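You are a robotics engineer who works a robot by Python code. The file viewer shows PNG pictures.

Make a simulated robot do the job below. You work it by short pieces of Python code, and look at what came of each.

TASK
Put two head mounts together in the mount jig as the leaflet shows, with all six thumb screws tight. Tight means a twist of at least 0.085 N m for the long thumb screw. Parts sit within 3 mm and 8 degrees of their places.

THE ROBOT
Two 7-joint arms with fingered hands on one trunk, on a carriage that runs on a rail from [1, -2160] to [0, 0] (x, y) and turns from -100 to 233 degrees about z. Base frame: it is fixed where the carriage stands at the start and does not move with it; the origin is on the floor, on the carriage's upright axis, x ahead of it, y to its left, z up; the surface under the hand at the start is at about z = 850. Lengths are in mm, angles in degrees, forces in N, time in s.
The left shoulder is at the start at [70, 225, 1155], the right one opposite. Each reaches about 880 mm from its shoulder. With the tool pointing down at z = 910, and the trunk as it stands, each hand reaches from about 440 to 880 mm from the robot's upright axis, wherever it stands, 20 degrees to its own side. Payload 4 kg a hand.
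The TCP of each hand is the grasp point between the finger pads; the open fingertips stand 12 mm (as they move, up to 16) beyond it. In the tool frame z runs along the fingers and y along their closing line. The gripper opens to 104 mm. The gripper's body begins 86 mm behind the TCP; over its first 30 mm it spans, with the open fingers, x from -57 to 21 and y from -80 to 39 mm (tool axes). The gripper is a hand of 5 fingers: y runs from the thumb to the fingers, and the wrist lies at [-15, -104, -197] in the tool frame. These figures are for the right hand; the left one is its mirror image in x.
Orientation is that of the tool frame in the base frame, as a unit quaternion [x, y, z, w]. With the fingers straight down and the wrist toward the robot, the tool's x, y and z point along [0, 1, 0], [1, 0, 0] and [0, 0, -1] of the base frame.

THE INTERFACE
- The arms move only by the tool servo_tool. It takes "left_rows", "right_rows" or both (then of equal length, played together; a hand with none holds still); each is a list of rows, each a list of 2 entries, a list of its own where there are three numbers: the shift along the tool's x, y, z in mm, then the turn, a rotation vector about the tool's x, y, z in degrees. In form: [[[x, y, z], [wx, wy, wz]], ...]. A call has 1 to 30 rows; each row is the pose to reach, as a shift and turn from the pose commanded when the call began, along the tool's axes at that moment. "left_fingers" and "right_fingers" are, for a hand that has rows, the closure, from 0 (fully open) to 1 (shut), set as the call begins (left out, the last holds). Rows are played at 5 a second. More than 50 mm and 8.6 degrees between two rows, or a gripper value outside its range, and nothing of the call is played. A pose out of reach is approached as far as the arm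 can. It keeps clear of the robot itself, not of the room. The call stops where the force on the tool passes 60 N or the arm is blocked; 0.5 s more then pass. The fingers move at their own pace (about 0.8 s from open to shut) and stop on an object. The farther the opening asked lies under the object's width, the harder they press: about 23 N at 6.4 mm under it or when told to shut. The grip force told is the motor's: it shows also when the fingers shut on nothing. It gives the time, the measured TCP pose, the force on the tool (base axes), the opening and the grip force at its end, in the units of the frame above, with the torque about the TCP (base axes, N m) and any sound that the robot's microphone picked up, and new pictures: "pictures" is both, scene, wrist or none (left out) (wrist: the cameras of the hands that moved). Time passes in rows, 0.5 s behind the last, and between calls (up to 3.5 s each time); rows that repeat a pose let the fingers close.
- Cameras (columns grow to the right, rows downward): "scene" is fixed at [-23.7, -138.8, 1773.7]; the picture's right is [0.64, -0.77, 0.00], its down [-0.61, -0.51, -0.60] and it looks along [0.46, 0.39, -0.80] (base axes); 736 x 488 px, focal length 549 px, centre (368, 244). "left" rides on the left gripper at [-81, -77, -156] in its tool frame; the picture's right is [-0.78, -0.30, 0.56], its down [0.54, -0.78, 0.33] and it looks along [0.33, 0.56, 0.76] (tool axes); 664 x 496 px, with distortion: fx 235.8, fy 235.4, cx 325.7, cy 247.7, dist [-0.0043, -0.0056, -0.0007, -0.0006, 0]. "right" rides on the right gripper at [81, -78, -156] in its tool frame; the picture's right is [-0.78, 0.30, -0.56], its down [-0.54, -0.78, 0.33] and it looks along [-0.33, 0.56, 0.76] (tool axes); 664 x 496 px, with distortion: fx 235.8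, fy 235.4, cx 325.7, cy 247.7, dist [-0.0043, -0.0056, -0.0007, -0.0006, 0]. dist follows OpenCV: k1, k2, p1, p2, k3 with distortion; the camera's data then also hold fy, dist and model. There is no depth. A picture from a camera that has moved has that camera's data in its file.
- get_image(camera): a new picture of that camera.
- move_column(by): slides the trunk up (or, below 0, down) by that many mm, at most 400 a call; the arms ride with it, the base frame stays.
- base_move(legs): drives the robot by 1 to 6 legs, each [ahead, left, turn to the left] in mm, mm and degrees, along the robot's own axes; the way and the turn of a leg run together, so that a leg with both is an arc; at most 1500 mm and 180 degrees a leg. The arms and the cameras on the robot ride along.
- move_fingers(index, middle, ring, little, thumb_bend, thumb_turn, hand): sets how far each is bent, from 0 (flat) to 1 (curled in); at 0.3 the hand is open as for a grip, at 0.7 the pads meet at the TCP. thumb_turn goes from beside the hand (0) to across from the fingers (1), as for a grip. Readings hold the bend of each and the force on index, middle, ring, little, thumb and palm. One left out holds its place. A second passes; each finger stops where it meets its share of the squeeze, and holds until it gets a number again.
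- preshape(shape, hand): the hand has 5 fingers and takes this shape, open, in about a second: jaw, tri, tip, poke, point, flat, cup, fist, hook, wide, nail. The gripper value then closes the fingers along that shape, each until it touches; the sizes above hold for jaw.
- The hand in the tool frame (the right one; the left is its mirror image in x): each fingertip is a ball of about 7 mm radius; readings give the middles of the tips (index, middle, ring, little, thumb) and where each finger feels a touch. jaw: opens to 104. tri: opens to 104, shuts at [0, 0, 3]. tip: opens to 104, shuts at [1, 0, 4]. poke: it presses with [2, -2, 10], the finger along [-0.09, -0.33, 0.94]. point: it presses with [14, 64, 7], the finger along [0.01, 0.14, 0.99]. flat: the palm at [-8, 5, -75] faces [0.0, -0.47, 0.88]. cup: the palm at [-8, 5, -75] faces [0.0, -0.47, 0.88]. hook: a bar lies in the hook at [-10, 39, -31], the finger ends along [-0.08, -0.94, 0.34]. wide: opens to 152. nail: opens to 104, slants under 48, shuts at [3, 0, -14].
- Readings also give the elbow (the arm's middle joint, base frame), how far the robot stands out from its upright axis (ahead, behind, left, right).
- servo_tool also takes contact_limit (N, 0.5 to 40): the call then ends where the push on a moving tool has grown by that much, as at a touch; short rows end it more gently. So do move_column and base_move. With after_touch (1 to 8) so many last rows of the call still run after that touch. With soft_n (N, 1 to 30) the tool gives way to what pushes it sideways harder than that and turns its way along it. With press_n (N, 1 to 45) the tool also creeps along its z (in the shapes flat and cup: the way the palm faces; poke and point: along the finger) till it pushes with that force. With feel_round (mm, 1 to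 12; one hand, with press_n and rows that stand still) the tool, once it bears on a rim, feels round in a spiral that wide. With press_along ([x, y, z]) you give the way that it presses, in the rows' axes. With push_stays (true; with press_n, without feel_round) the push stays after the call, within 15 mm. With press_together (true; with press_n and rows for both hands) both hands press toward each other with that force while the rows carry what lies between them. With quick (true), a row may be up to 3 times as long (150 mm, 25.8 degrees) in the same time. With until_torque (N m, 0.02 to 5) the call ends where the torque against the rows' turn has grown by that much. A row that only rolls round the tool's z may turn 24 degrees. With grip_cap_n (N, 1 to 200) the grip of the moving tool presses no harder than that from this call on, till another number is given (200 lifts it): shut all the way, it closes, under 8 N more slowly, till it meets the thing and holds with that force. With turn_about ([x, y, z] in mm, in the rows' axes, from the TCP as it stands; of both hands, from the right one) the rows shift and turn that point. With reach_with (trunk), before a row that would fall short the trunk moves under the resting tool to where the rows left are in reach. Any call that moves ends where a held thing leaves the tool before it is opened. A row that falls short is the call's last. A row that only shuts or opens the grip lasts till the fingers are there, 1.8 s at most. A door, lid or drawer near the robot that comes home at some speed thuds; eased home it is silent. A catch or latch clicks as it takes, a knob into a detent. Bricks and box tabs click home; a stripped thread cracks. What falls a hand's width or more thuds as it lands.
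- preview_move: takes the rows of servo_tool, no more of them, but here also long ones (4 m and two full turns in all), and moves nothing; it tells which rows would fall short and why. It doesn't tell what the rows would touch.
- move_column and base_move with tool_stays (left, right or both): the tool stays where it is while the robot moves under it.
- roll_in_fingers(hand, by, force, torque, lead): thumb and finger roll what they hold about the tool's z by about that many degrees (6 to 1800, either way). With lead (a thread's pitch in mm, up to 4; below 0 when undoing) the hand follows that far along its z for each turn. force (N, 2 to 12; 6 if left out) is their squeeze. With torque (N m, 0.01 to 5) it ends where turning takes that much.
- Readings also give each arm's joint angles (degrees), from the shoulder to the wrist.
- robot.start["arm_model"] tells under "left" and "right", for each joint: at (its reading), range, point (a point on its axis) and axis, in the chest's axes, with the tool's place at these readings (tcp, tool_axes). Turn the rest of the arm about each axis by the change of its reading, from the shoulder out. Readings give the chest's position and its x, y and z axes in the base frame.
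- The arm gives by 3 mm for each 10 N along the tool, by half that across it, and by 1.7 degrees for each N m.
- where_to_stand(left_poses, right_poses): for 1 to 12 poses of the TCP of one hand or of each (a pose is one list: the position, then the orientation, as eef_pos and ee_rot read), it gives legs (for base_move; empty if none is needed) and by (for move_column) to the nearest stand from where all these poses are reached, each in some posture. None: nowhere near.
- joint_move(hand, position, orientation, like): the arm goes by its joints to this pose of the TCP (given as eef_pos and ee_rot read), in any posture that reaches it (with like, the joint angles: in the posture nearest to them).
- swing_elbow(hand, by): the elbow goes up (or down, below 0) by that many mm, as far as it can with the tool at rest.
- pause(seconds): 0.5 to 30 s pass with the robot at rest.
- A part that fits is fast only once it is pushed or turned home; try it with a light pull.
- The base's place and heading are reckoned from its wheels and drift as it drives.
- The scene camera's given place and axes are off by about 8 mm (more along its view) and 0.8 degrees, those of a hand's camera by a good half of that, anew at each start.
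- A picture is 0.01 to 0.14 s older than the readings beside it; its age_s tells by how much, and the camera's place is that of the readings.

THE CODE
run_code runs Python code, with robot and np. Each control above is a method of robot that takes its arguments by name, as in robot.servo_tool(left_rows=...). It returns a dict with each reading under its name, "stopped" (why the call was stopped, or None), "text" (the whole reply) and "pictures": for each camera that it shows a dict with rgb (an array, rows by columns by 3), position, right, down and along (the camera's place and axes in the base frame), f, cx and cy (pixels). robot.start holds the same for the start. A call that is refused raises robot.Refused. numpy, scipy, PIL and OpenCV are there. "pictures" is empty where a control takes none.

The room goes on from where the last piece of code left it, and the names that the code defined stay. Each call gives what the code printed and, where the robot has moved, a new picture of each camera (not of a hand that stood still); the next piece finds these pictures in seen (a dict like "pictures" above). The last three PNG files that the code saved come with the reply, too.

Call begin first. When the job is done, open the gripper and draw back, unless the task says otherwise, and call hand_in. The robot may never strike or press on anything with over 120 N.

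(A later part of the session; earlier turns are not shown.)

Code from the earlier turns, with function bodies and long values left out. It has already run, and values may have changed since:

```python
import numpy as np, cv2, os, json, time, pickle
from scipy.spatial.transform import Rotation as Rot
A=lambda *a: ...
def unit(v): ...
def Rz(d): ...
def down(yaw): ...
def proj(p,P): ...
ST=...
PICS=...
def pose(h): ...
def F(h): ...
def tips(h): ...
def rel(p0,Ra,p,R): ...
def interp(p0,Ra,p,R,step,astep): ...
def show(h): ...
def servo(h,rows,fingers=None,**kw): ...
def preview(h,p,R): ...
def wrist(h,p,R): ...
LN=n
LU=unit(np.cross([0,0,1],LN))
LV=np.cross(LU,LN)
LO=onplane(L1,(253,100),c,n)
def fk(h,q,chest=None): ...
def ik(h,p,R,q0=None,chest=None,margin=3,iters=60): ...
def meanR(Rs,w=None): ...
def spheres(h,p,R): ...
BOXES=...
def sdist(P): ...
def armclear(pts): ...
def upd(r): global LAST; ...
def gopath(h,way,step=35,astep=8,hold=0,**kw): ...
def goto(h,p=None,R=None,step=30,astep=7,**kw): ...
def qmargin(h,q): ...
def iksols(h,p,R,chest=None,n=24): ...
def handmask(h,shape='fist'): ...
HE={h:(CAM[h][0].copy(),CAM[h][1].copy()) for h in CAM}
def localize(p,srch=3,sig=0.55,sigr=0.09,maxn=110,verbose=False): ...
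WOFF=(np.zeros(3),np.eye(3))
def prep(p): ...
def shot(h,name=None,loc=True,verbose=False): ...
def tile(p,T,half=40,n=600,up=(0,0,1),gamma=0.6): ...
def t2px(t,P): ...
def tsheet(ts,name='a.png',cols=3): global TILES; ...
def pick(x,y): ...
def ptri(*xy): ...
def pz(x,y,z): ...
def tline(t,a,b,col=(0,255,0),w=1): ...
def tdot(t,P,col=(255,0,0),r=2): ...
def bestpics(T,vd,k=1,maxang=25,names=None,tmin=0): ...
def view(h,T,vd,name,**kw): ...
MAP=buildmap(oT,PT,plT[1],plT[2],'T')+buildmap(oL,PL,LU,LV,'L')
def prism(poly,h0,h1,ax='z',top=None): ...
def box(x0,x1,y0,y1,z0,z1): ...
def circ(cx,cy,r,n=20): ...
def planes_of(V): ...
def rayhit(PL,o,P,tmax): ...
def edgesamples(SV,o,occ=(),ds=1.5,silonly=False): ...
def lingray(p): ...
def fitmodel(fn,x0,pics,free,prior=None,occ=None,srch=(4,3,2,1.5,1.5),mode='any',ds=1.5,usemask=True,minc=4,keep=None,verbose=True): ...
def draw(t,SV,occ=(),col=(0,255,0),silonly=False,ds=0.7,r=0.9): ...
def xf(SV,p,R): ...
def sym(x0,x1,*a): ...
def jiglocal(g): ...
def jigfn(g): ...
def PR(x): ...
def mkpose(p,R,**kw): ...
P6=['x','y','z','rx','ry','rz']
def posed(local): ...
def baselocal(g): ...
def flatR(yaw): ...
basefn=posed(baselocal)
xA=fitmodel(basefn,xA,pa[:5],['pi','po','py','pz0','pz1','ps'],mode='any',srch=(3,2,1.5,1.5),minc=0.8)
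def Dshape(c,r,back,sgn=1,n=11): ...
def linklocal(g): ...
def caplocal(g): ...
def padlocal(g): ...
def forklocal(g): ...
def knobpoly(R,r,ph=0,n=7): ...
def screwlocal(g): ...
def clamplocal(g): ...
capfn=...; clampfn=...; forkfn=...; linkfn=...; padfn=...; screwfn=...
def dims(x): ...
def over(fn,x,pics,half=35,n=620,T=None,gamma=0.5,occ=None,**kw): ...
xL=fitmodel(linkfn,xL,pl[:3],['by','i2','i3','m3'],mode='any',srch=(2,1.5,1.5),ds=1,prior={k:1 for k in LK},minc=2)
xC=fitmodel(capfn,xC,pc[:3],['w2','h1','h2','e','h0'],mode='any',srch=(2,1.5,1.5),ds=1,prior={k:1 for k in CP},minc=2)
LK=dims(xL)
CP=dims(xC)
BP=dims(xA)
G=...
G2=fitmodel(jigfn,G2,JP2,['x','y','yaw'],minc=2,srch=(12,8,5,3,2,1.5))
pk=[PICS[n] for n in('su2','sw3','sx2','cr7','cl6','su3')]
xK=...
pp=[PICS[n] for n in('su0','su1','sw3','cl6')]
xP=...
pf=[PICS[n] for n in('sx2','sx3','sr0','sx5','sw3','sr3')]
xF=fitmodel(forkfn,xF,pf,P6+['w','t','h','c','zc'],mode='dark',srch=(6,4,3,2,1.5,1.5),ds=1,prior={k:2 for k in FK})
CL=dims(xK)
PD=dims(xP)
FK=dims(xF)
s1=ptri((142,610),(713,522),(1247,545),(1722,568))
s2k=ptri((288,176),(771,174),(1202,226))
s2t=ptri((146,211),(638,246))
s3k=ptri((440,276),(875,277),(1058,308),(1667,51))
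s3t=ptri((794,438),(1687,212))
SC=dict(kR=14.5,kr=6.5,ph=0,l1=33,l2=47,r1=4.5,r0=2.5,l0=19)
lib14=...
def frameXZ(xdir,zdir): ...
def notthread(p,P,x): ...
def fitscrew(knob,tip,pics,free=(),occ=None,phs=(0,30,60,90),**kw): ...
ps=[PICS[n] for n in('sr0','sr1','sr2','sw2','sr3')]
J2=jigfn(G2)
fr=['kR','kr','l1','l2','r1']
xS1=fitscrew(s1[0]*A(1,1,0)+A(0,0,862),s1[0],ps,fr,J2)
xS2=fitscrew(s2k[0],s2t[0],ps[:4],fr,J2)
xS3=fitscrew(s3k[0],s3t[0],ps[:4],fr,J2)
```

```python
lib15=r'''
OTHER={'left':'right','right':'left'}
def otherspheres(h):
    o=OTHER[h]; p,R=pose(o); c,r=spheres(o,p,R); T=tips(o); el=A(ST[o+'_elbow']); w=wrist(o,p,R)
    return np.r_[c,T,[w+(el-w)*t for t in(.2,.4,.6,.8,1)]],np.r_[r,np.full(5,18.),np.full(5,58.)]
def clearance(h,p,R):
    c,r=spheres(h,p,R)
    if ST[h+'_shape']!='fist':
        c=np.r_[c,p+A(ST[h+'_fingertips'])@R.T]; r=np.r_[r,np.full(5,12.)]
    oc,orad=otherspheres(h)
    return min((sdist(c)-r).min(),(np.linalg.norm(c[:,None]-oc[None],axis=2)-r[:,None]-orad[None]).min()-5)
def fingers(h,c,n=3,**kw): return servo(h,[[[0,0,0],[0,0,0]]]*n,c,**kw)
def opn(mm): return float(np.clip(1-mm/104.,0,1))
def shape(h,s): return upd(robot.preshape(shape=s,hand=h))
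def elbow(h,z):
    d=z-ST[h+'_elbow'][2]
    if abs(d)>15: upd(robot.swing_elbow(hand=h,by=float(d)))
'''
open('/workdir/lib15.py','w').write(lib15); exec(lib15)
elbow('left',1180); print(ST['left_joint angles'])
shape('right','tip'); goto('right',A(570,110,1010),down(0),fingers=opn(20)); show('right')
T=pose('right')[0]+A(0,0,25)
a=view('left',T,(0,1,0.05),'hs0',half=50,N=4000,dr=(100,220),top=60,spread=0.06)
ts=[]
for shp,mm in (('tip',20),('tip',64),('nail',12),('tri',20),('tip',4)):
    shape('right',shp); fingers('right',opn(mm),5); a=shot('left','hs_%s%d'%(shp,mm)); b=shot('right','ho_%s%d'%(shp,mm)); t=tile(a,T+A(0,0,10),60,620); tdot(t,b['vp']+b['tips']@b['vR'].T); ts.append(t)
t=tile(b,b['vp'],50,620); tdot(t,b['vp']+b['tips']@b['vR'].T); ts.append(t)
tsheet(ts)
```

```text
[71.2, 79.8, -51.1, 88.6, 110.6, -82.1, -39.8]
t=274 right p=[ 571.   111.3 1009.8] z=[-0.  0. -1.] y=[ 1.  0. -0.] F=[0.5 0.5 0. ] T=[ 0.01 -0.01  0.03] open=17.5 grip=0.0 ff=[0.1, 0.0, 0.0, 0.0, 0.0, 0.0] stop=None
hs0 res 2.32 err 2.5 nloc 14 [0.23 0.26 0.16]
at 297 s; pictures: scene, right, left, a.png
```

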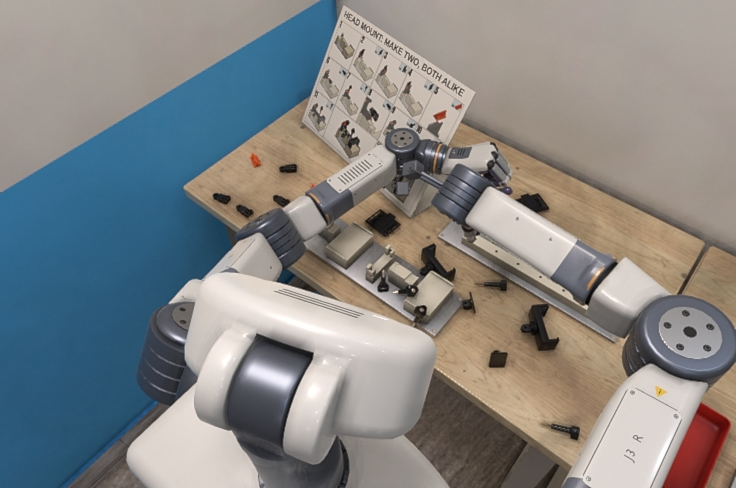

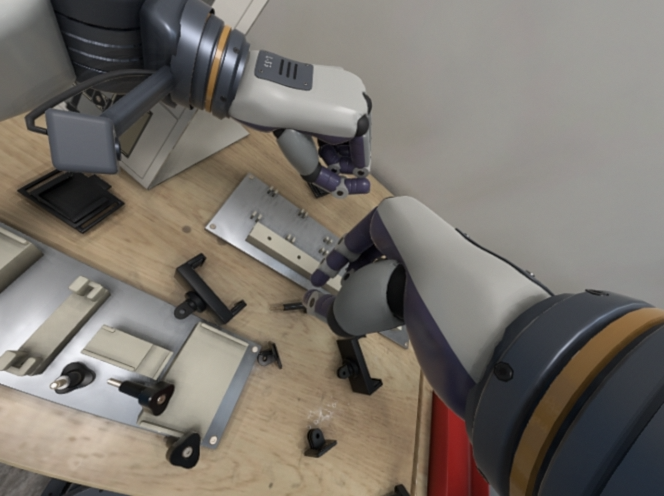

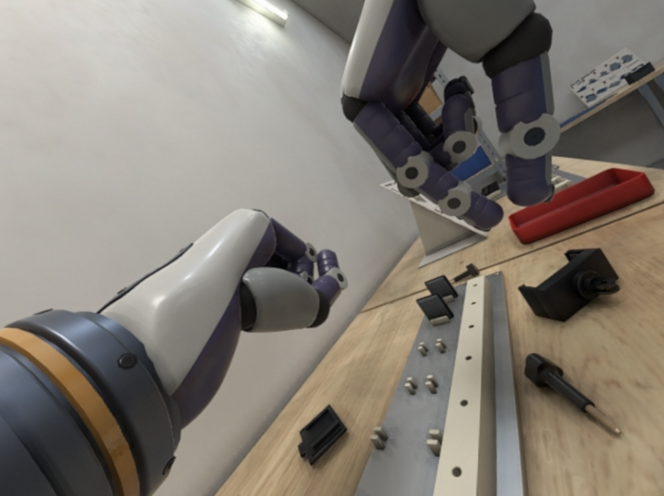

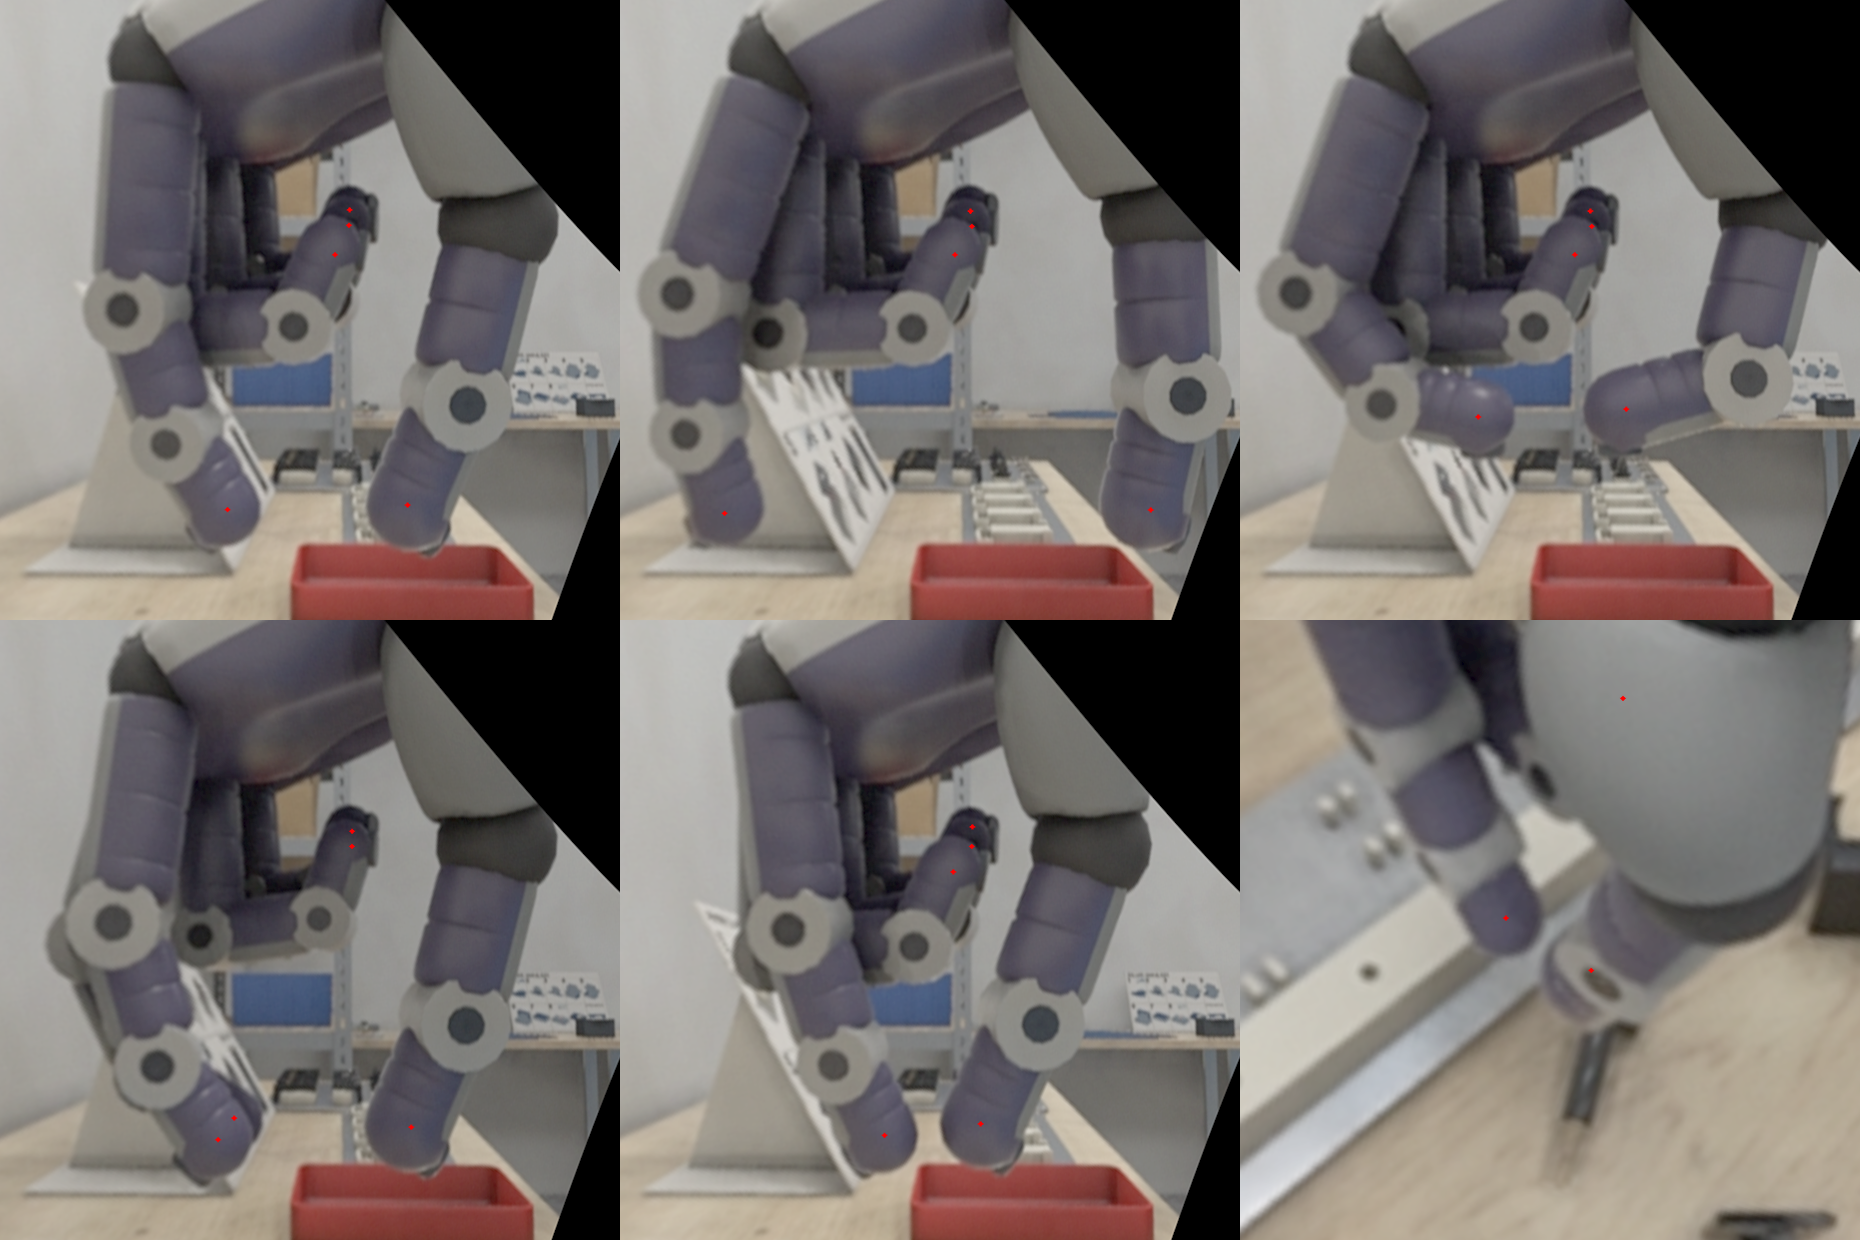

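```python
lib16=r'''
from scipy.spatial import cKDTree
def chain(P,r,ds=4):
    P=np.array(P,float); C=[];Rr=[]
    for i in range(len(P)-1):
        n=max(1,int(np.ceil(np.linalg.norm(P[i+1]-P[i])/ds)))
        for k in range(n): C.append(P[i]+(P[i+1]-P[i])*k/n); Rr.append(r[i]+(r[i+1]-r[i])*k/n)
    return np.c_[np.array(C+[P[-1]]),Rr+[r[-1]]]
def handmodel(h,shp,mm=None,T=None):
    if T is None:
        yi=mm/2+7; yt=-mm/2-8.3; xi=8.7 if shp=='tri' else 0.3
        T=A([[xi,yi,4.1],[-8.7,yi,4] if shp=='tri' else [-8.8,-4,-47.6],[-25,-6.5,-55],[-36.5,-8,-62],[0,yt,3]])
    else:
        T=A(T).copy()
        if h=='left': T[:,0]*=-1
    L=[]
    if shp=='fist':
        L=[chain([(x,35,-80+d),(x,30,-32+d),(x,2,-32+d),(x,-5,-50+d)],[9,9,8,7]) for x,d in((7,-2),(-9,0),(-25,-6),(-38,-13))]+[chain([(20,20,-20),(27,0,-25),(22,-22,-52),(8,-30,-85)],[8,9,12,17])]
    else:
        for k,(x,d) in enumerate(((7,0),(-9,0),(-25,-6),(-38,-13))):
            t=T[k]
            if t[2]>-30:
                f=(t[1]-17)/22.5; L.append(chain([t,t+A(0,12-4.5*f,-13-2*f),(t[0]*.7+x*.3,37.5+10.5*f,-35-3*f+d),(x,33,-80+d)],[7,8,8.5,9]))
            else: L.append(chain([t,(x,3+d*.7,-32+d),(x,31+d,-32+d),(x,30+d,-80+d)],[7,7.5,8,9]))
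        t=T[4]; f=(-t[1]-18)/24; L.append(chain([t,t+A(0,-9+4*f,-19-2*f),(0,-34-9*f,-50),(0,-30-3*f,-85)],[8.2,9.2,11.5,18]))
    L+=[chain([(x,26,-86),(x*.8-3,-15,-105),(x*.5-8,-48,-128)],[15,21,25],10) for x in(3,-16,-40)]
    L+=[A([[-15,-104,-197,58],[-15,-68,-150,42],[81,-78,-160,26]]),chain([(10,-75,-165),(81,-78,-165)],[10,10],10)]
    S=np.concatenate(L)
    if h=='left': S[:,0]*=-1
    return S
def surfpts(SV,ds=1.2):
    out=[]
    for V in SV:
        n=len(V)//2; quads=[(V[i],V[(i+1)%n],V[(i+1)%n+n],V[i+n]) for i in range(n)]
        for o in(0,n): quads+=[(V[o+i],V[o+i+1],V[o+n-2-i],V[o+n-1-i]) for i in range((n-1)//2)]
        for a,b,c,d in quads:
            u=np.linspace(0,1,2+int(max(np.linalg.norm(b-a),np.linalg.norm(c-d))/ds))[:,None,None]; v=np.linspace(0,1,2+int(max(np.linalg.norm(d-a),np.linalg.norm(c-b))/ds))[None,:,None]
            out.append(((a*(1-u)+b*u)*(1-v)+(d*(1-u)+c*u)*v).reshape(-1,3))
    return np.concatenate(out)
FN=dict(base=basefn,fork=forkfn,pad=padfn,cap=capfn,link=linkfn,screw=screwfn,clamp=clampfn)
def DIM(n): return dict(base=BP,fork=FK,pad=PD,cap=CP,link=LK,screw=SC,clamp=CL)[kind(n)]
def kind(n): return [k for k in FN if n.startswith(k)][0]
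def solids(n,x=None): return FN[kind(n)](PARTS[n] if x is None else x)
def setpart(n,p,R,**kw): PARTS[n]=mkpose(A(p),R,**dict(DIM(n),**kw)); _TC.pop(n,None); return PARTS[n]
def putpart(n,x): 
    p,R=PR(x)
    if kind(n)=='screw': R=R@Rz(x['ph'])
    return setpart(n,p,R)
if '_TC' not in globals(): _TC={}
def static(): return jigfn(G)+jigfn(G2)+[box(433,537,84,496,850,862),box(637,757,-182,217,850,858),box(647.5,675.5,-131,170,858,880)]
def tree(n):
    if n not in _TC: _TC[n]=cKDTree(surfpts(static() if n=='static' else solids(n),1.5 if n=='static' else 1.0))
    return _TC[n]
def roomdist(P):
    d=P[:,2]-850+np.maximum(0,380-P[:,0])*3
    for k in('wallL','wallB','leaf2','tray'):
        lo,hi=BOXES[k]; q=np.maximum(A(lo)-P,P-A(hi)); d=np.minimum(d,np.linalg.norm(np.maximum(q,0),axis=1)+np.minimum(q.max(1),0))
    X=np.c_[(P-LO)@LU,(P-LO)@LV,(P-LO)@LN]; q=np.maximum(A(0,0,-200)-X,X-A(418,300,0))
    return np.minimum(d,np.linalg.norm(np.maximum(q,0),axis=1)+np.minimum(q.max(1),0))
def gaps(h,p,R,shp='tip',mm=20,skip=(),S=None,lim=15,other=True):
    S=handmodel(h,shp,mm) if S is None else S; C=A(p)+S[:,:3]@R.T; r=S[:,3]; out={}
    def rec(n,d):
        k=np.argmin(d-r)
        if d[k]-r[k]<lim: out[n]=(round(float(d[k]-r[k]),1),[int(v) for v in S[k,:3]])
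    rec('room',roomdist(C))
    for n in ['static']+list(PARTS):
        if n not in skip and n not in [v[0] for v in HELD.values()]: rec(n,tree(n).query(C)[0])
    if other:
        o=OTHER[h]; So=handmodel(o,ST[o+'_shape'],T=ST[o+'_fingertips']); po,Ro=CUR[o]; Co=po+So[:,:3]@Ro.T
        rec('other',(np.linalg.norm(C[:,None]-Co[None],axis=2)-So[:,3][None]).min(1))
    return out
if 'HELD' not in globals(): HELD={}
if 'PARTS' not in globals(): PARTS={}
if 'CUR' not in globals(): CUR={}
def toW(p,R): return WOFF[0]+WOFF[1]@p,WOFF[1]@R
def toB(p,R): return WOFF[1].T@(A(p)-WOFF[0]),WOFF[1].T@R
def meas(h):
    p,R=pose(h); pf,Rf,_,_=fk(h,ST[h+'_joint angles']); return toW(0.4*p+0.6*pf,meanR([R,Rf]))
def resync(h): CUR[h]=meas(h)
def mv(h,way,step=30,astep=7,fingers=None,hold=0,**kw):
    if not isinstance(way,list): way=[way]
    a=CUR[h]; L=[]
    for b in way:
        if not isinstance(b,tuple): b=(b,a[1])
        b=(A(b[0]),b[1]); L+=interp(a[0],a[1],b[0],b[1],step,astep); a=b
    L+=[L[-1]]*hold
    while L:
        p0,Ra=CUR[h]; r=servo(h,[rel(p0,Ra,*x) for x in L[:30]],fingers,**kw)
        if r['stopped'] or r['short'] or 'press_n' in kw or 'soft_n' in kw:
            resync(h)
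            if r['stopped'] or r['short']: return r
        else: CUR[h]=L[:30][-1]
        L=L[30:]
    if not kw and np.linalg.norm(meas(h)[0]-CUR[h][0])>5: print('  pose differs',meas(h)[0]-CUR[h][0],F(h))
    return r
def mvd(h,d,**kw): return mv(h,CUR[h][0]+A(d),**kw)
def look(h,name=None,sync=True,verbose=False):
    p=shot(h,name,verbose=verbose); p['hands']=[]
    for o in('left','right'):
        S=handmodel(o,ST[o+'_shape'],T=ST[o+'_fingertips']); pp,RR=(p['vp'],p['vR']) if o==h else ACT.get(o,CUR[o]) if np.linalg.norm(ACT.get(o,CUR[o])[0]-meas(o)[0])<2.5 else meas(o)
        if o==h: S=S[S[:,2]>-140]
        p['hands'].append(np.c_[pp+S[:,:3]@RR.T,S[:,3]])
    p['hands']=np.concatenate(p['hands']); ACT[h]=(p['vp'].copy(),p['vR'].copy())
    if sync: CUR[h]=(p['vp'].copy(),p['vR'].copy())
    return p
if 'ACT' not in globals(): ACT={}
def nohand(p,P,x=None,margin=1.2):
    if 'hands' not in p:
        uv=proj(p,P).astype(int).clip(0,(663,495)); return handmask(p['cam'])[uv[:,1],uv[:,0]]>0
    o=p['position']; D=P-o; D/=np.linalg.norm(D,axis=1)[:,None]; C=p['hands'][:,:3]-o; t=D@C.T
    return ~((((C**2).sum(1)[None]-t**2)<(p['hands'][:,3][None]+margin)**2)&(t>0)).any(1)
def reach(h,p,R,chest=None,n=12):
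    s=iksols(h,*toB(p,R),chest,n); s=[x for x in s if armclear(x[2])>0]
    return None if not s else (round(s[0][0]),s[0][1].round(),s[0][2][3].round())
def simpath(h,way,q=None,chest=None):
    a=CUR[h]; q=A(ST[h+'_joint angles']) if q is None else q; worst=0; mm_=1e9
    for b in way:
        for pp,RR in interp(a[0],a[1],A(b[0]),b[1],35,10):
            q,e,pts=ik(h,*toB(pp,RR),q,chest,iters=25); worst=max(worst,e); mm_=min(mm_,qmargin(h,q).min())
        a=(A(b[0]),b[1])
    return round(worst,3),round(mm_),q.round(),pts[3].round()
'''
open('/workdir/lib16.py','w').write(lib16); exec(lib16)
resync('left'); resync('right')
mv('left',[CUR['left'][0]+A(-60,50,30),(A(540,380,1080),down(-60))]); elbow('left',1180); print(ST['left_joint angles'])
mv('right',(A(560,-80,1060),down(60))); print(ST['right_joint angles'])
putpart('baseA',xA); putpart('link1',xL); putpart('cap1',xC); putpart('clamp1',xK); putpart('pad1',xP); putpart('fork1',xF)
for n,x in (('screw1',xS1),('screw2',xS2),('screw3',xS3)): putpart(n,x)
def plategrasp(p,R,th,Zg=38,sg=1):
    z=-(R[:,2]*np.sin(np.radians(th))+R[:,1]*np.cos(np.radians(th))); y=sg*R[:,0]; Rt=np.array([np.cross(y,z),y,z]).T
    return p+R[:,2]*Zg-3.5*z+0.6*y,Rt
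pA,RA=PR(PARTS['baseA'])
g=plategrasp(pA,RA,0,27,-1); print('pick1',g[0],reach('left',*g),gaps('left',*g,'tip',78,['baseA']))
for al in (120,140,160,180):
  R2=flatR(al); p2=A(590,340,858.9)-27*R2[:,2]
  g=plategrasp(p2,R2,0,27,-1); print(al,'place',reach('left',*g),gaps('left',*g,'tip',78,['baseA']))
  for th in (35,45):
    g=plategrasp(p2,R2,th); print('   pick2',th,reach('left',*g),gaps('left',*g,'tip',78,['baseA']))
for th in (35,45):
  for GG in (G,G2):
    g=plategrasp(A(GG['x'],GG['y'],885.6),np.eye(3),th); print('jig',th,reach('left',*g),gaps('left',*g,'tip',78,['baseA']))
```

```text
[81.9, 70.2, -64.0, 86.6, 111.4, -81.1, -42.7]
[93.0, 41.9, -83.3, 99.6, 95.1, -60.8, -2.5]
pick1 [590.84 332.2  862.37] (40, array([ 80.,  47., -98.,  56., -49.,  75.,  82.]), array([ 310.,  460., 1150.])) {'room': (1.1, [0, -47, 3])}
120 place (37, array([ 50.,  55., -60., 101.,  32., -78.,  74.]), array([ 235.,  492., 1067.])) {'room': (1.2, [0, -47, 3]), 'static': (3.6, [0, -47, 0])}
   pick2 35 (16, array([ 73.,  43., -88.,  39., -48.,  99.,  10.]), array([ 318.,  443., 1119.])) {'room': (1.1, [0, -47, 3]), 'static': (-8.2, [-2, 51, -38])}
   pick2 45 (14, array([ 67.,  44., -77.,  36., -48., 101.,   3.]), array([ 308.,  446., 1099.])) {'room': (1.1, [0, -47, 3]), 'static': (-7.6, [-1, 51, -27])}
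140 place (33, array([ 79.,  52., -98.,  97.,  44., -82., 105.]), array([ 287.,  481., 1149.])) {'room': (1.2, [0, -47, 3]), 'static': (14.0, [0, -48, -4])}
   pick2 35 (40, array([  78.,   56., -101.,   60.,  -34.,   75.,   25.]), array([ 271.,  494., 1148.])) {'room': (1.1, [0, -47, 3]), 'static': (-8.1, [-2, 49, -42])}
   pick2 45 (43, array([ 74.,  59., -99.,  62., -27.,  72.,  14.]), array([ 254.,  505., 1140.])) {'room': (1.1, [0, -47, 3]), 'static': (-7.7, [-1, 51, -31])}
160 place (28, array([  89.,   44., -112.,   91., -124.,   87.,  -55.]), array([ 324.,  449., 1185.])) {'room': (1.2, [0, -47, 3])}
   pick2 35 (56, array([ 57.,  64., -72.,  77., -51.,  59.,  49.]), array([ 211.,  522., 1112.])) {'room': (1.1, [0, -47, 3]), 'static': (-3.3, [-3, 46, -49])}
   pick2 45 (62, array([ 48.,  67., -64.,  80., -45.,  53.,  38.]), array([ 187.,  529., 1102.])) {'room': (1.1, [0, -47, 3]), 'static': (-10.2, [-81, -78, -160])}
180 place (20, array([  87.,   39., -109.,   82., -115.,   95.,  -43.]), array([ 343.,  425., 1176.])) {'room': (1.2, [0, -47, 3])}
   pick2 35 (53, array([ 44.,  68., -59.,  91., -68.,  41.,  77.]), array([ 176.,  533., 1101.])) {'room': (1.1, [0, -47, 3]), 'static': (11.1, [-5, 40, -62])}
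   pick2 45 (49, array([  23.,   66.,  -36.,   95.,  107.,  -37., -110.]), array([ 143.,  529., 1064.])) {'room': (1.1, [0, -47, 3]), 'static': (4.0, [-5, 39, -66])}
jig 35 (45, array([ -2.,  58.,  15.,  78., 115., -70.,  -8.]), array([  81.,  514., 1017.])) {'static': (11.6, [0, -47, 3])}
jig 35 (34, array([ -3.,  68., -12., 110., 108., -31.,  17.]), array([  83.,  539., 1066.])) {'static': (11.6, [0, -47, 3])}
jig 45 (24, array([ 10.,  38.,  33.,  85.,  80., -91.,  -3.]), array([129., 444., 943.])) {'static': (11.7, [0, -47, 3])}
jig 45 (29, array([ 18.,  79., -37., 115.,  96., -24.,  31.]), array([ 107.,  556., 1130.])) {'static': (11.7, [0, -47, 3])}
at 303 s; pictures: scene, right, left
```

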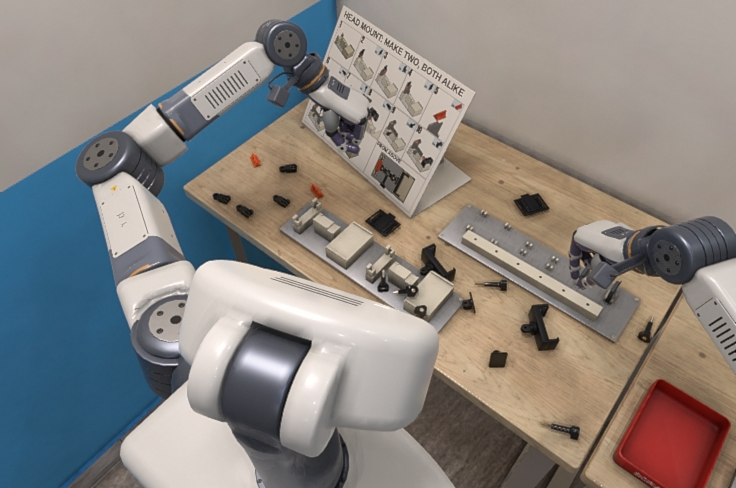

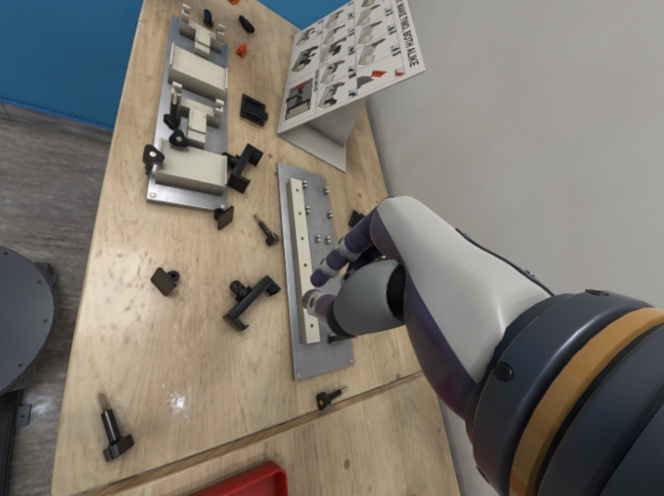

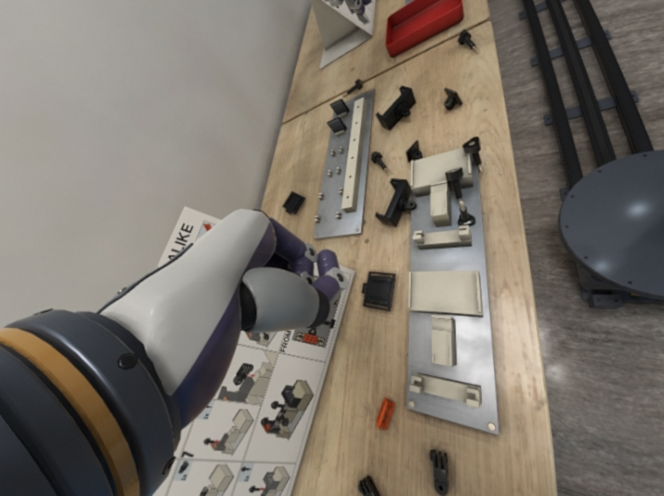

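```python
def up(g,dz): return (g[0]+A(0,0,dz),g[1])
def back(g,d): return (g[0]-d*g[1][:,2],g[1])
g1=plategrasp(pA,RA,0,27,-1)
for c in [(600,350),(608,380),(600,420),(610,440)]:
  for al in (165,180):
    R2=flatR(al); p2=A(*c,858.9)-27*R2[:,2]; g2=plategrasp(p2,R2,0,27,-1); g3=plategrasp(p2,R2,35)
    mid=((g1[0]+g2[0])/2+A(-20,0,90),down((-96+al-90)/2))
    print(c,al,simpath('left',[up(g1,100),g1,up(g1,80),mid,up(g2,80),g2]),gaps('left',*g2,'tip',78,['baseA']),gaps('left',*g3,'tip',78,['baseA']))
print(preview('left',*up(g1,80)))
```

```text
(600, 350) 165 (np.float64(0.0), 7, array([  66.,   44.,  -78.,   86.,   40., -101.,  114.]), array([ 306.,  448., 1097.])) {'room': (1.2, [0, -47, 3])} {'room': (1.1, [0, -47, 3]), 'static': (7.1, [-4, 43, -56])}
(600, 350) 180 (np.float64(0.0), 3, array([  73.,   41.,  -86.,   79.,   50., -104.,  128.]), array([ 328.,  430., 1116.])) {'room': (1.2, [0, -47, 3])} {'room': (1.1, [0, -47, 3]), 'static': (14.0, [-5, 39, -66])}
(608, 380) 165 (np.float64(0.0), 10, array([ 67.,  46., -78.,  83.,  40., -97., 111.]), array([ 300.,  456., 1102.])) {'room': (1.2, [0, -47, 3])} {'room': (1.1, [0, -47, 3]), 'static': (13.5, [-5, 40, -62])}
(608, 380) 180 (np.float64(0.001), 3, array([  68.,   42.,  -78.,   76.,   44., -104.,  121.]), array([ 318.,  436., 1100.])) {'room': (1.2, [0, -47, 3])} {'room': (1.1, [0, -47, 3]), 'static': (14.8, [-81, -78, -160])}
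(600, 420) 165 (np.float64(0.0), 13, array([ 66.,  51., -78.,  84.,  41., -94., 108.]), array([ 281.,  476., 1107.])) {'room': (1.2, [0, -47, 3])} {'room': (1.1, [0, -47, 3])}
(600, 420) 180 (np.float64(0.0), 5, array([  67.,   46.,  -76.,   77.,   43., -102.,  118.]), array([ 300.,  456., 1101.])) {'room': (1.2, [0, -47, 3])} {'room': (1.1, [0, -47, 3]), 'static': (11.7, [0, -35, -78])}
(610, 440) 165 (np.float64(0.0), 16, array([ 67.,  51., -78.,  80.,  41., -91., 106.]), array([ 281.,  476., 1110.])) {'room': (1.2, [0, -47, 3])} {'room': (1.1, [0, -47, 3])}
(610, 440) 180 (np.float64(0.0), 8, array([ 67.,  46., -76.,  73.,  43., -99., 115.]), array([ 301.,  456., 1104.])) {'room': (1.2, [0, -47, 3])} {'room': (1.1, [0, -47, 3]), 'cap1': (14.7, [0, -51, -18])}
every row is in reach
left fingertips at the last pose, as now bent (base frame): [[586.0, 339.0, 1001.0], [601.0, 339.0, 1001.0], [616.0, 340.0, 1006.0], [628.0, 338.0, 1010.0], [569.0, 318.0, 962.0]]
at 303 s; pictures: scene
```

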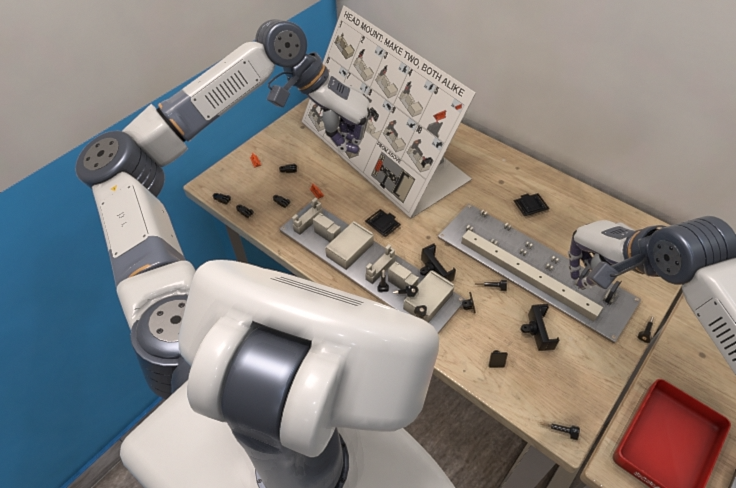

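```python
lib17=r'''
def fitpart(n,pics,free=P6,srch=(4,3,2,1.5,1.5),prior=None,x0=None,store=True,verbose=True,mode=None,occparts=True,keep=None,minc=4):
    k=kind(n); x0=PARTS[n] if x0 is None else x0; p0,Ra=PR(x0); x0=mkpose(p0,Ra,**DIM(n))
    occ=static()+[V for m in PARTS if m!=n and np.linalg.norm(PR(PARTS[m])[0]-p0)<130 for V in solids(m)] if occparts else static()
    dark=[planes_of(V) for m in PARTS if m!=n and kind(m)!='cap' and np.linalg.norm(PR(PARTS[m])[0]-p0)<160 for V in solids(m)] if (occparts and k!='cap') else []
    def kp(p,P,x):
        ok=nohand(p,P)
        if k=='screw': ok&=notthread(p,P,x)
        if dark: ok&=~rayhit([(N,d+0.8) for N,d in dark],p['position'],P,1e9)
        if keep is not None: ok&=keep(p,P,x)
        return ok
    x=fitmodel(FN[k],x0,pics,list(free),prior=prior or dict(rx=8,ry=8,rz=8),occ=occ,srch=srch,mode=mode or ('orange' if k=='cap' else 'dark'),ds=1,usemask=False,keep=kp,verbose=False,minc=minc)
    p,R=PR(x)
    if verbose: print(n,'p',p,'d',p-p0,'rot',A(x['rx'],x['ry'],x['rz']),'sd',A(list(x['_sd'].values())),'n',x['_n'],'med %.2f'%x['_med'])
    if store: putpart(n,x)
    return x
def ov(n,pics,half=35,size=600,**kw): return over(FN[kind(n)],PARTS[n],pics,half,size,**kw)
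def grab(h,n):
    p,R=PR(PARTS[n]); pt,Rt=CUR[h]; HELD[h]=(n,Rt.T@(p-pt),Rt.T@R)
def carry(h,at=None):
    n,q,Q=HELD[h]; pt,Rt=at or CUR[h]; setpart(n,pt+Rt@q,Rt@Q)
def toolfor(h,p,R):
    n,q,Q=HELD[h]; Rt=R@Q.T; return A(p)-Rt@q,Rt
def up(g,dz): return (g[0]+A(0,0,dz),g[1])
def back(g,d): return (g[0]-d*g[1][:,2],g[1])
def settle(h,g,tol=0.25,n=3,name=None):
    for i in range(n):
        a=look(h,name); e=g[0]-a['vp']; er=np.degrees(Rot.from_matrix(g[1]@a['vR'].T).magnitude())
        if (np.linalg.norm(e)<tol and er<0.25) or i==n-1: break
        mv(h,g,hold=1)
    print('settled',h,'err',e,'%.2f deg'%er,'nloc',a['nloc']); return a
def grip(h,cap,n=5,c=1.0):
    r=fingers(h,c,n,grip_cap_n=float(cap)); print('grip',h,'open',ST[h+'_opening'],'force',ST[h+'_grip_force'],ST[h+'_finger forces'],'tips',ST[h+'_fingertips'][0],ST[h+'_fingertips'][4],'F',F(h)); return r
def pause(s=1.0): return upd(robot.pause(seconds=s))
'''
open('/workdir/lib17.py','w').write(lib17); exec(lib17)
shape('left','tri'); fingers('left',opn(78))
mv('left',[up(g1,110),up(g1,45)],hold=1); a=settle('left',up(g1,45))
fitpart('baseA',[a],['x','y','rz']); t1=ov('baseA',[a],50)
pA,RA=PR(PARTS['baseA']); g1=plategrasp(pA,RA,0,27,-1)
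mv('left',up(g1,12),step=15,hold=1); a=settle('left',up(g1,12)); fitpart('baseA',[a],['x','y','rz'])
print(a['vp']+a['tips']@a['vR'].T); tsheet(t1+ov('baseA',[a],50))
```

```text
settled left err [ 0.21 -1.04  0.09] 0.22 deg nloc 30
baseA p [563.91 335.64 858.9 ] d [-0.13  0.04  0.  ] rot [ 0.    0.   -0.03] sd [0.05 0.06 0.12] n 386 med 0.16
settled left err [ 0.02 -0.05  0.13] 0.18 deg nloc 13
baseA p [563.88 335.63 858.9 ] d [-0.04 -0.01  0.  ] rot [0.   0.   0.12] sd [0.05 0.06 0.11] n 388 med 0.18
[[576.51 287.4  870.59]
 [594.38 286.16 870.2 ]
 [616.28 336.23 929.46]
 [627.3  335.89 935.77]
 [595.55 379.43 871.78]]
at 312 s; pictures: scene, left, a.png
```

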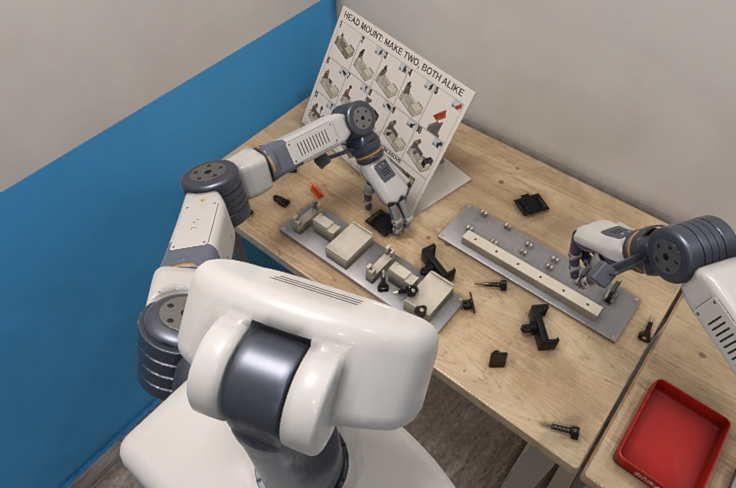

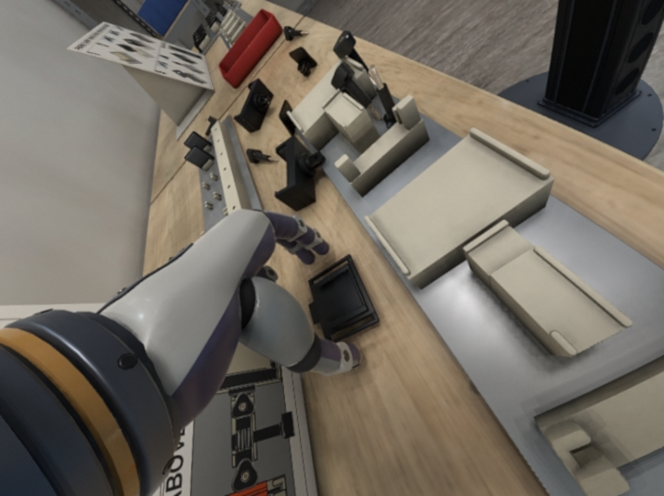

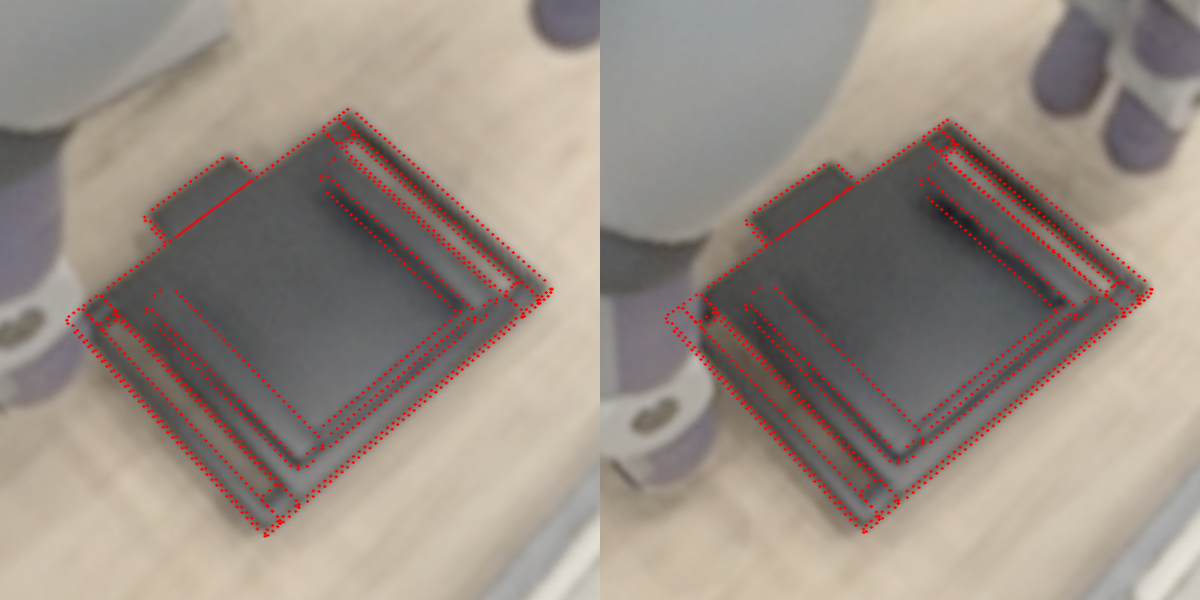

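```python
pA,RA=PR(PARTS['baseA']); g1=plategrasp(pA,RA,0,27,-1); g1=up(g1,0.2)
r=mv('left',g1,step=4,contact_limit=3,hold=1); show('left')
a=look('left'); print(a['vp']-g1[0],a['nloc'])
grip('left',10); a=look('left',sync=False); fitpart('baseA',[a]); grab('left','baseA'); t1=ov('baseA',[a],50)
mvd('left',(0,0,15),step=5,hold=1); show('left'); b=look('left'); carry('left'); fitpart('baseA',[b]); tsheet(t1+ov('baseA',[b],50))
```

```text
t=313 left p=[591.5 332.1 862.4] z=[ 0.  0. -1.] y=[-0.1  -0.99 -0.  ] F=[-0.7  0.2 -0.1] T=[ 0.    0.02 -0.01] open=78.3 grip=0.1 ff=[0.0, 0.1, 0.1, 0.1, 0.0, 0.0] stop=None
[0.5  0.42 0.24] 9
grip left open 59.2 force 10.3 [4.7, 4.7, 0.0, 0.0, 9.3, 0.0] tips [-8.2, 36.3, 4.4] [-0.2, -37.9, 3.4] F [ 0.1 -0.2 -0.3]
baseA p [563.85 336.06 858.89] d [-0.03  0.43 -0.01] rot [ 0.04 -0.66  0.05] sd [0.2  0.25 0.62 0.5  0.29 0.15] n 224 med 0.11
t=316 left p=[591.5 332.7 877.1] z=[-0.   -0.01 -1.  ] y=[-0.1  -0.99  0.01] F=[0.2 1.  0.6] T=[-0.01  0.05  0.  ] open=58.1 grip=9.8 ff=[5.2, 4.6, 0.1, 0.0, 9.8, 0.0] stop=None
baseA p [564.23 336.1  872.67] d [ 0.21 -0.09 -0.32] rot [-0.49  0.66 -0.38] sd [0.16 0.2  0.49 0.4  0.26 0.13] n 274 med 0.13
at 316 s; pictures: scene, left, a.png
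```

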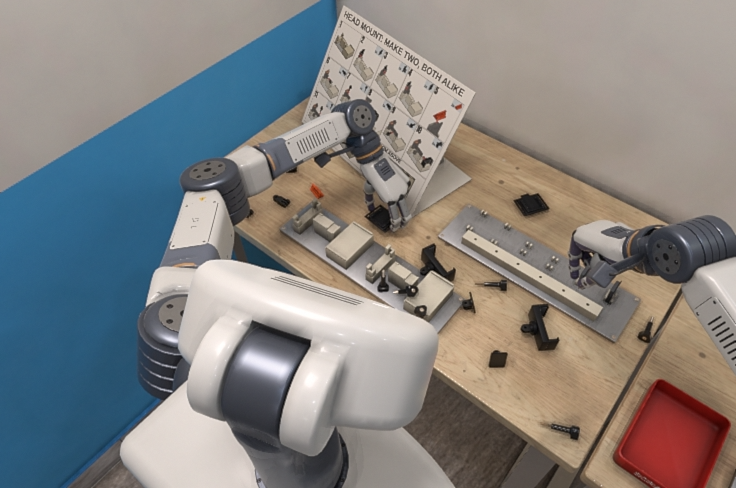

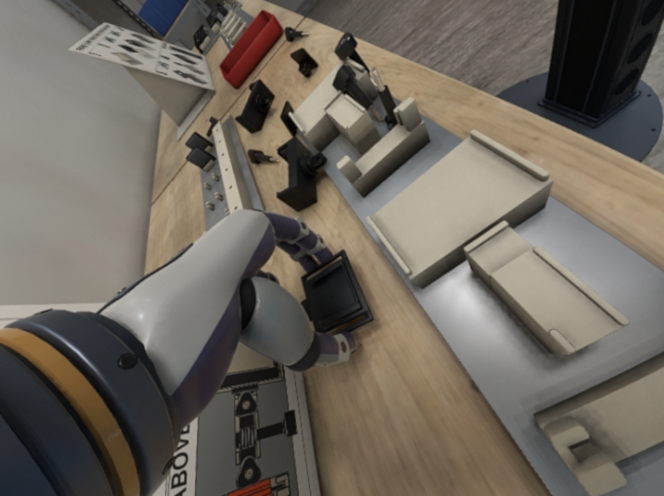

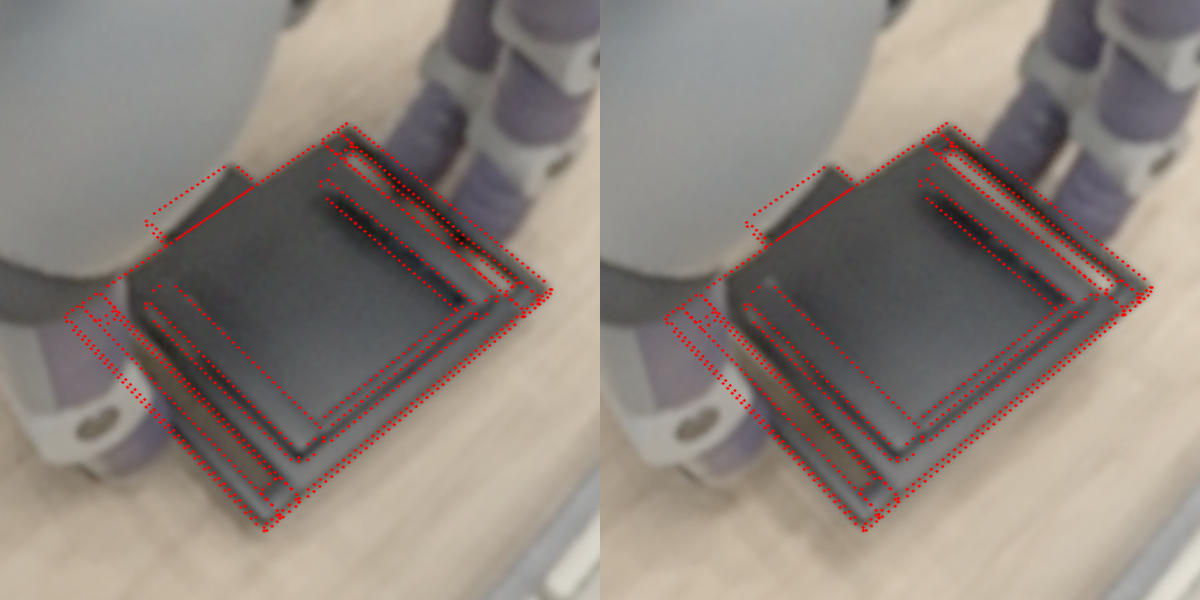

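```python
grab('left','baseA')
R2=flatR(165); p2=A(608,430,858.9)-27*R2[:,2]; g2=toolfor('left',p2,R2)
c=CUR['left']; mid=(A(590,380,950),down(-10))
r=mv('left',[up(c,70),mid,up(g2,60),up(g2,8)],hold=1); print(ST['left_joint angles'])
a=look('left'); carry('left'); fitpart('baseA',[a]); grab('left','baseA'); print(a['nloc'],PR(PARTS['baseA'])[1])
if not r['short']:
    r=mv('left',up(g2,-1.5),step=2,contact_limit=2.5); show('left')
    fingers('left',opn(76),4); a=look('left'); carry('left'); HELD.pop('left'); 
    p,R=PR(PARTS['baseA']); setpart('baseA',A(p[0],p[1],858.9),flatR(np.degrees(np.arctan2(R[1,2],R[0,2])))); fitpart('baseA',[a],['x','y','rz'])
    mvd('left',(0,0,50),step=15); tsheet(ov('baseA',[a],50))
```

```text
[66.7, 51.0, -75.6, 82.1, 41.5, -94.0, 105.9]
baseA p [633.3  423.02 865.73] d [-0.71  0.76 -1.67] rot [ 0.17  0.69 -0.08] sd [0.14 0.22 0.51 0.4  0.27 0.13] n 300 med 0.12
57 [[-0.26  0.01 -0.97]
 [-0.97  0.    0.26]
 [ 0.    1.    0.01]]
t=325 left p=[607.7 429.6 862.3] z=[-0.01 -0.01 -1.  ] y=[ 0.25  0.97 -0.01] F=[-0.4  0.5  2.4] T=[ 0.02 -0.01 -0.03] open=57.7 grip=10.1 ff=[5.0, 6.0, 0.1, 0.1, 9.9, 0.0] stop=None
baseA p [634.7  422.64 858.9 ] d [ 0.29 -1.72  0.  ] rot [0.   0.   0.38] sd [0.05 0.06 0.11] n 383 med 0.18
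at 328 s; pictures: scene, left, a.png
```

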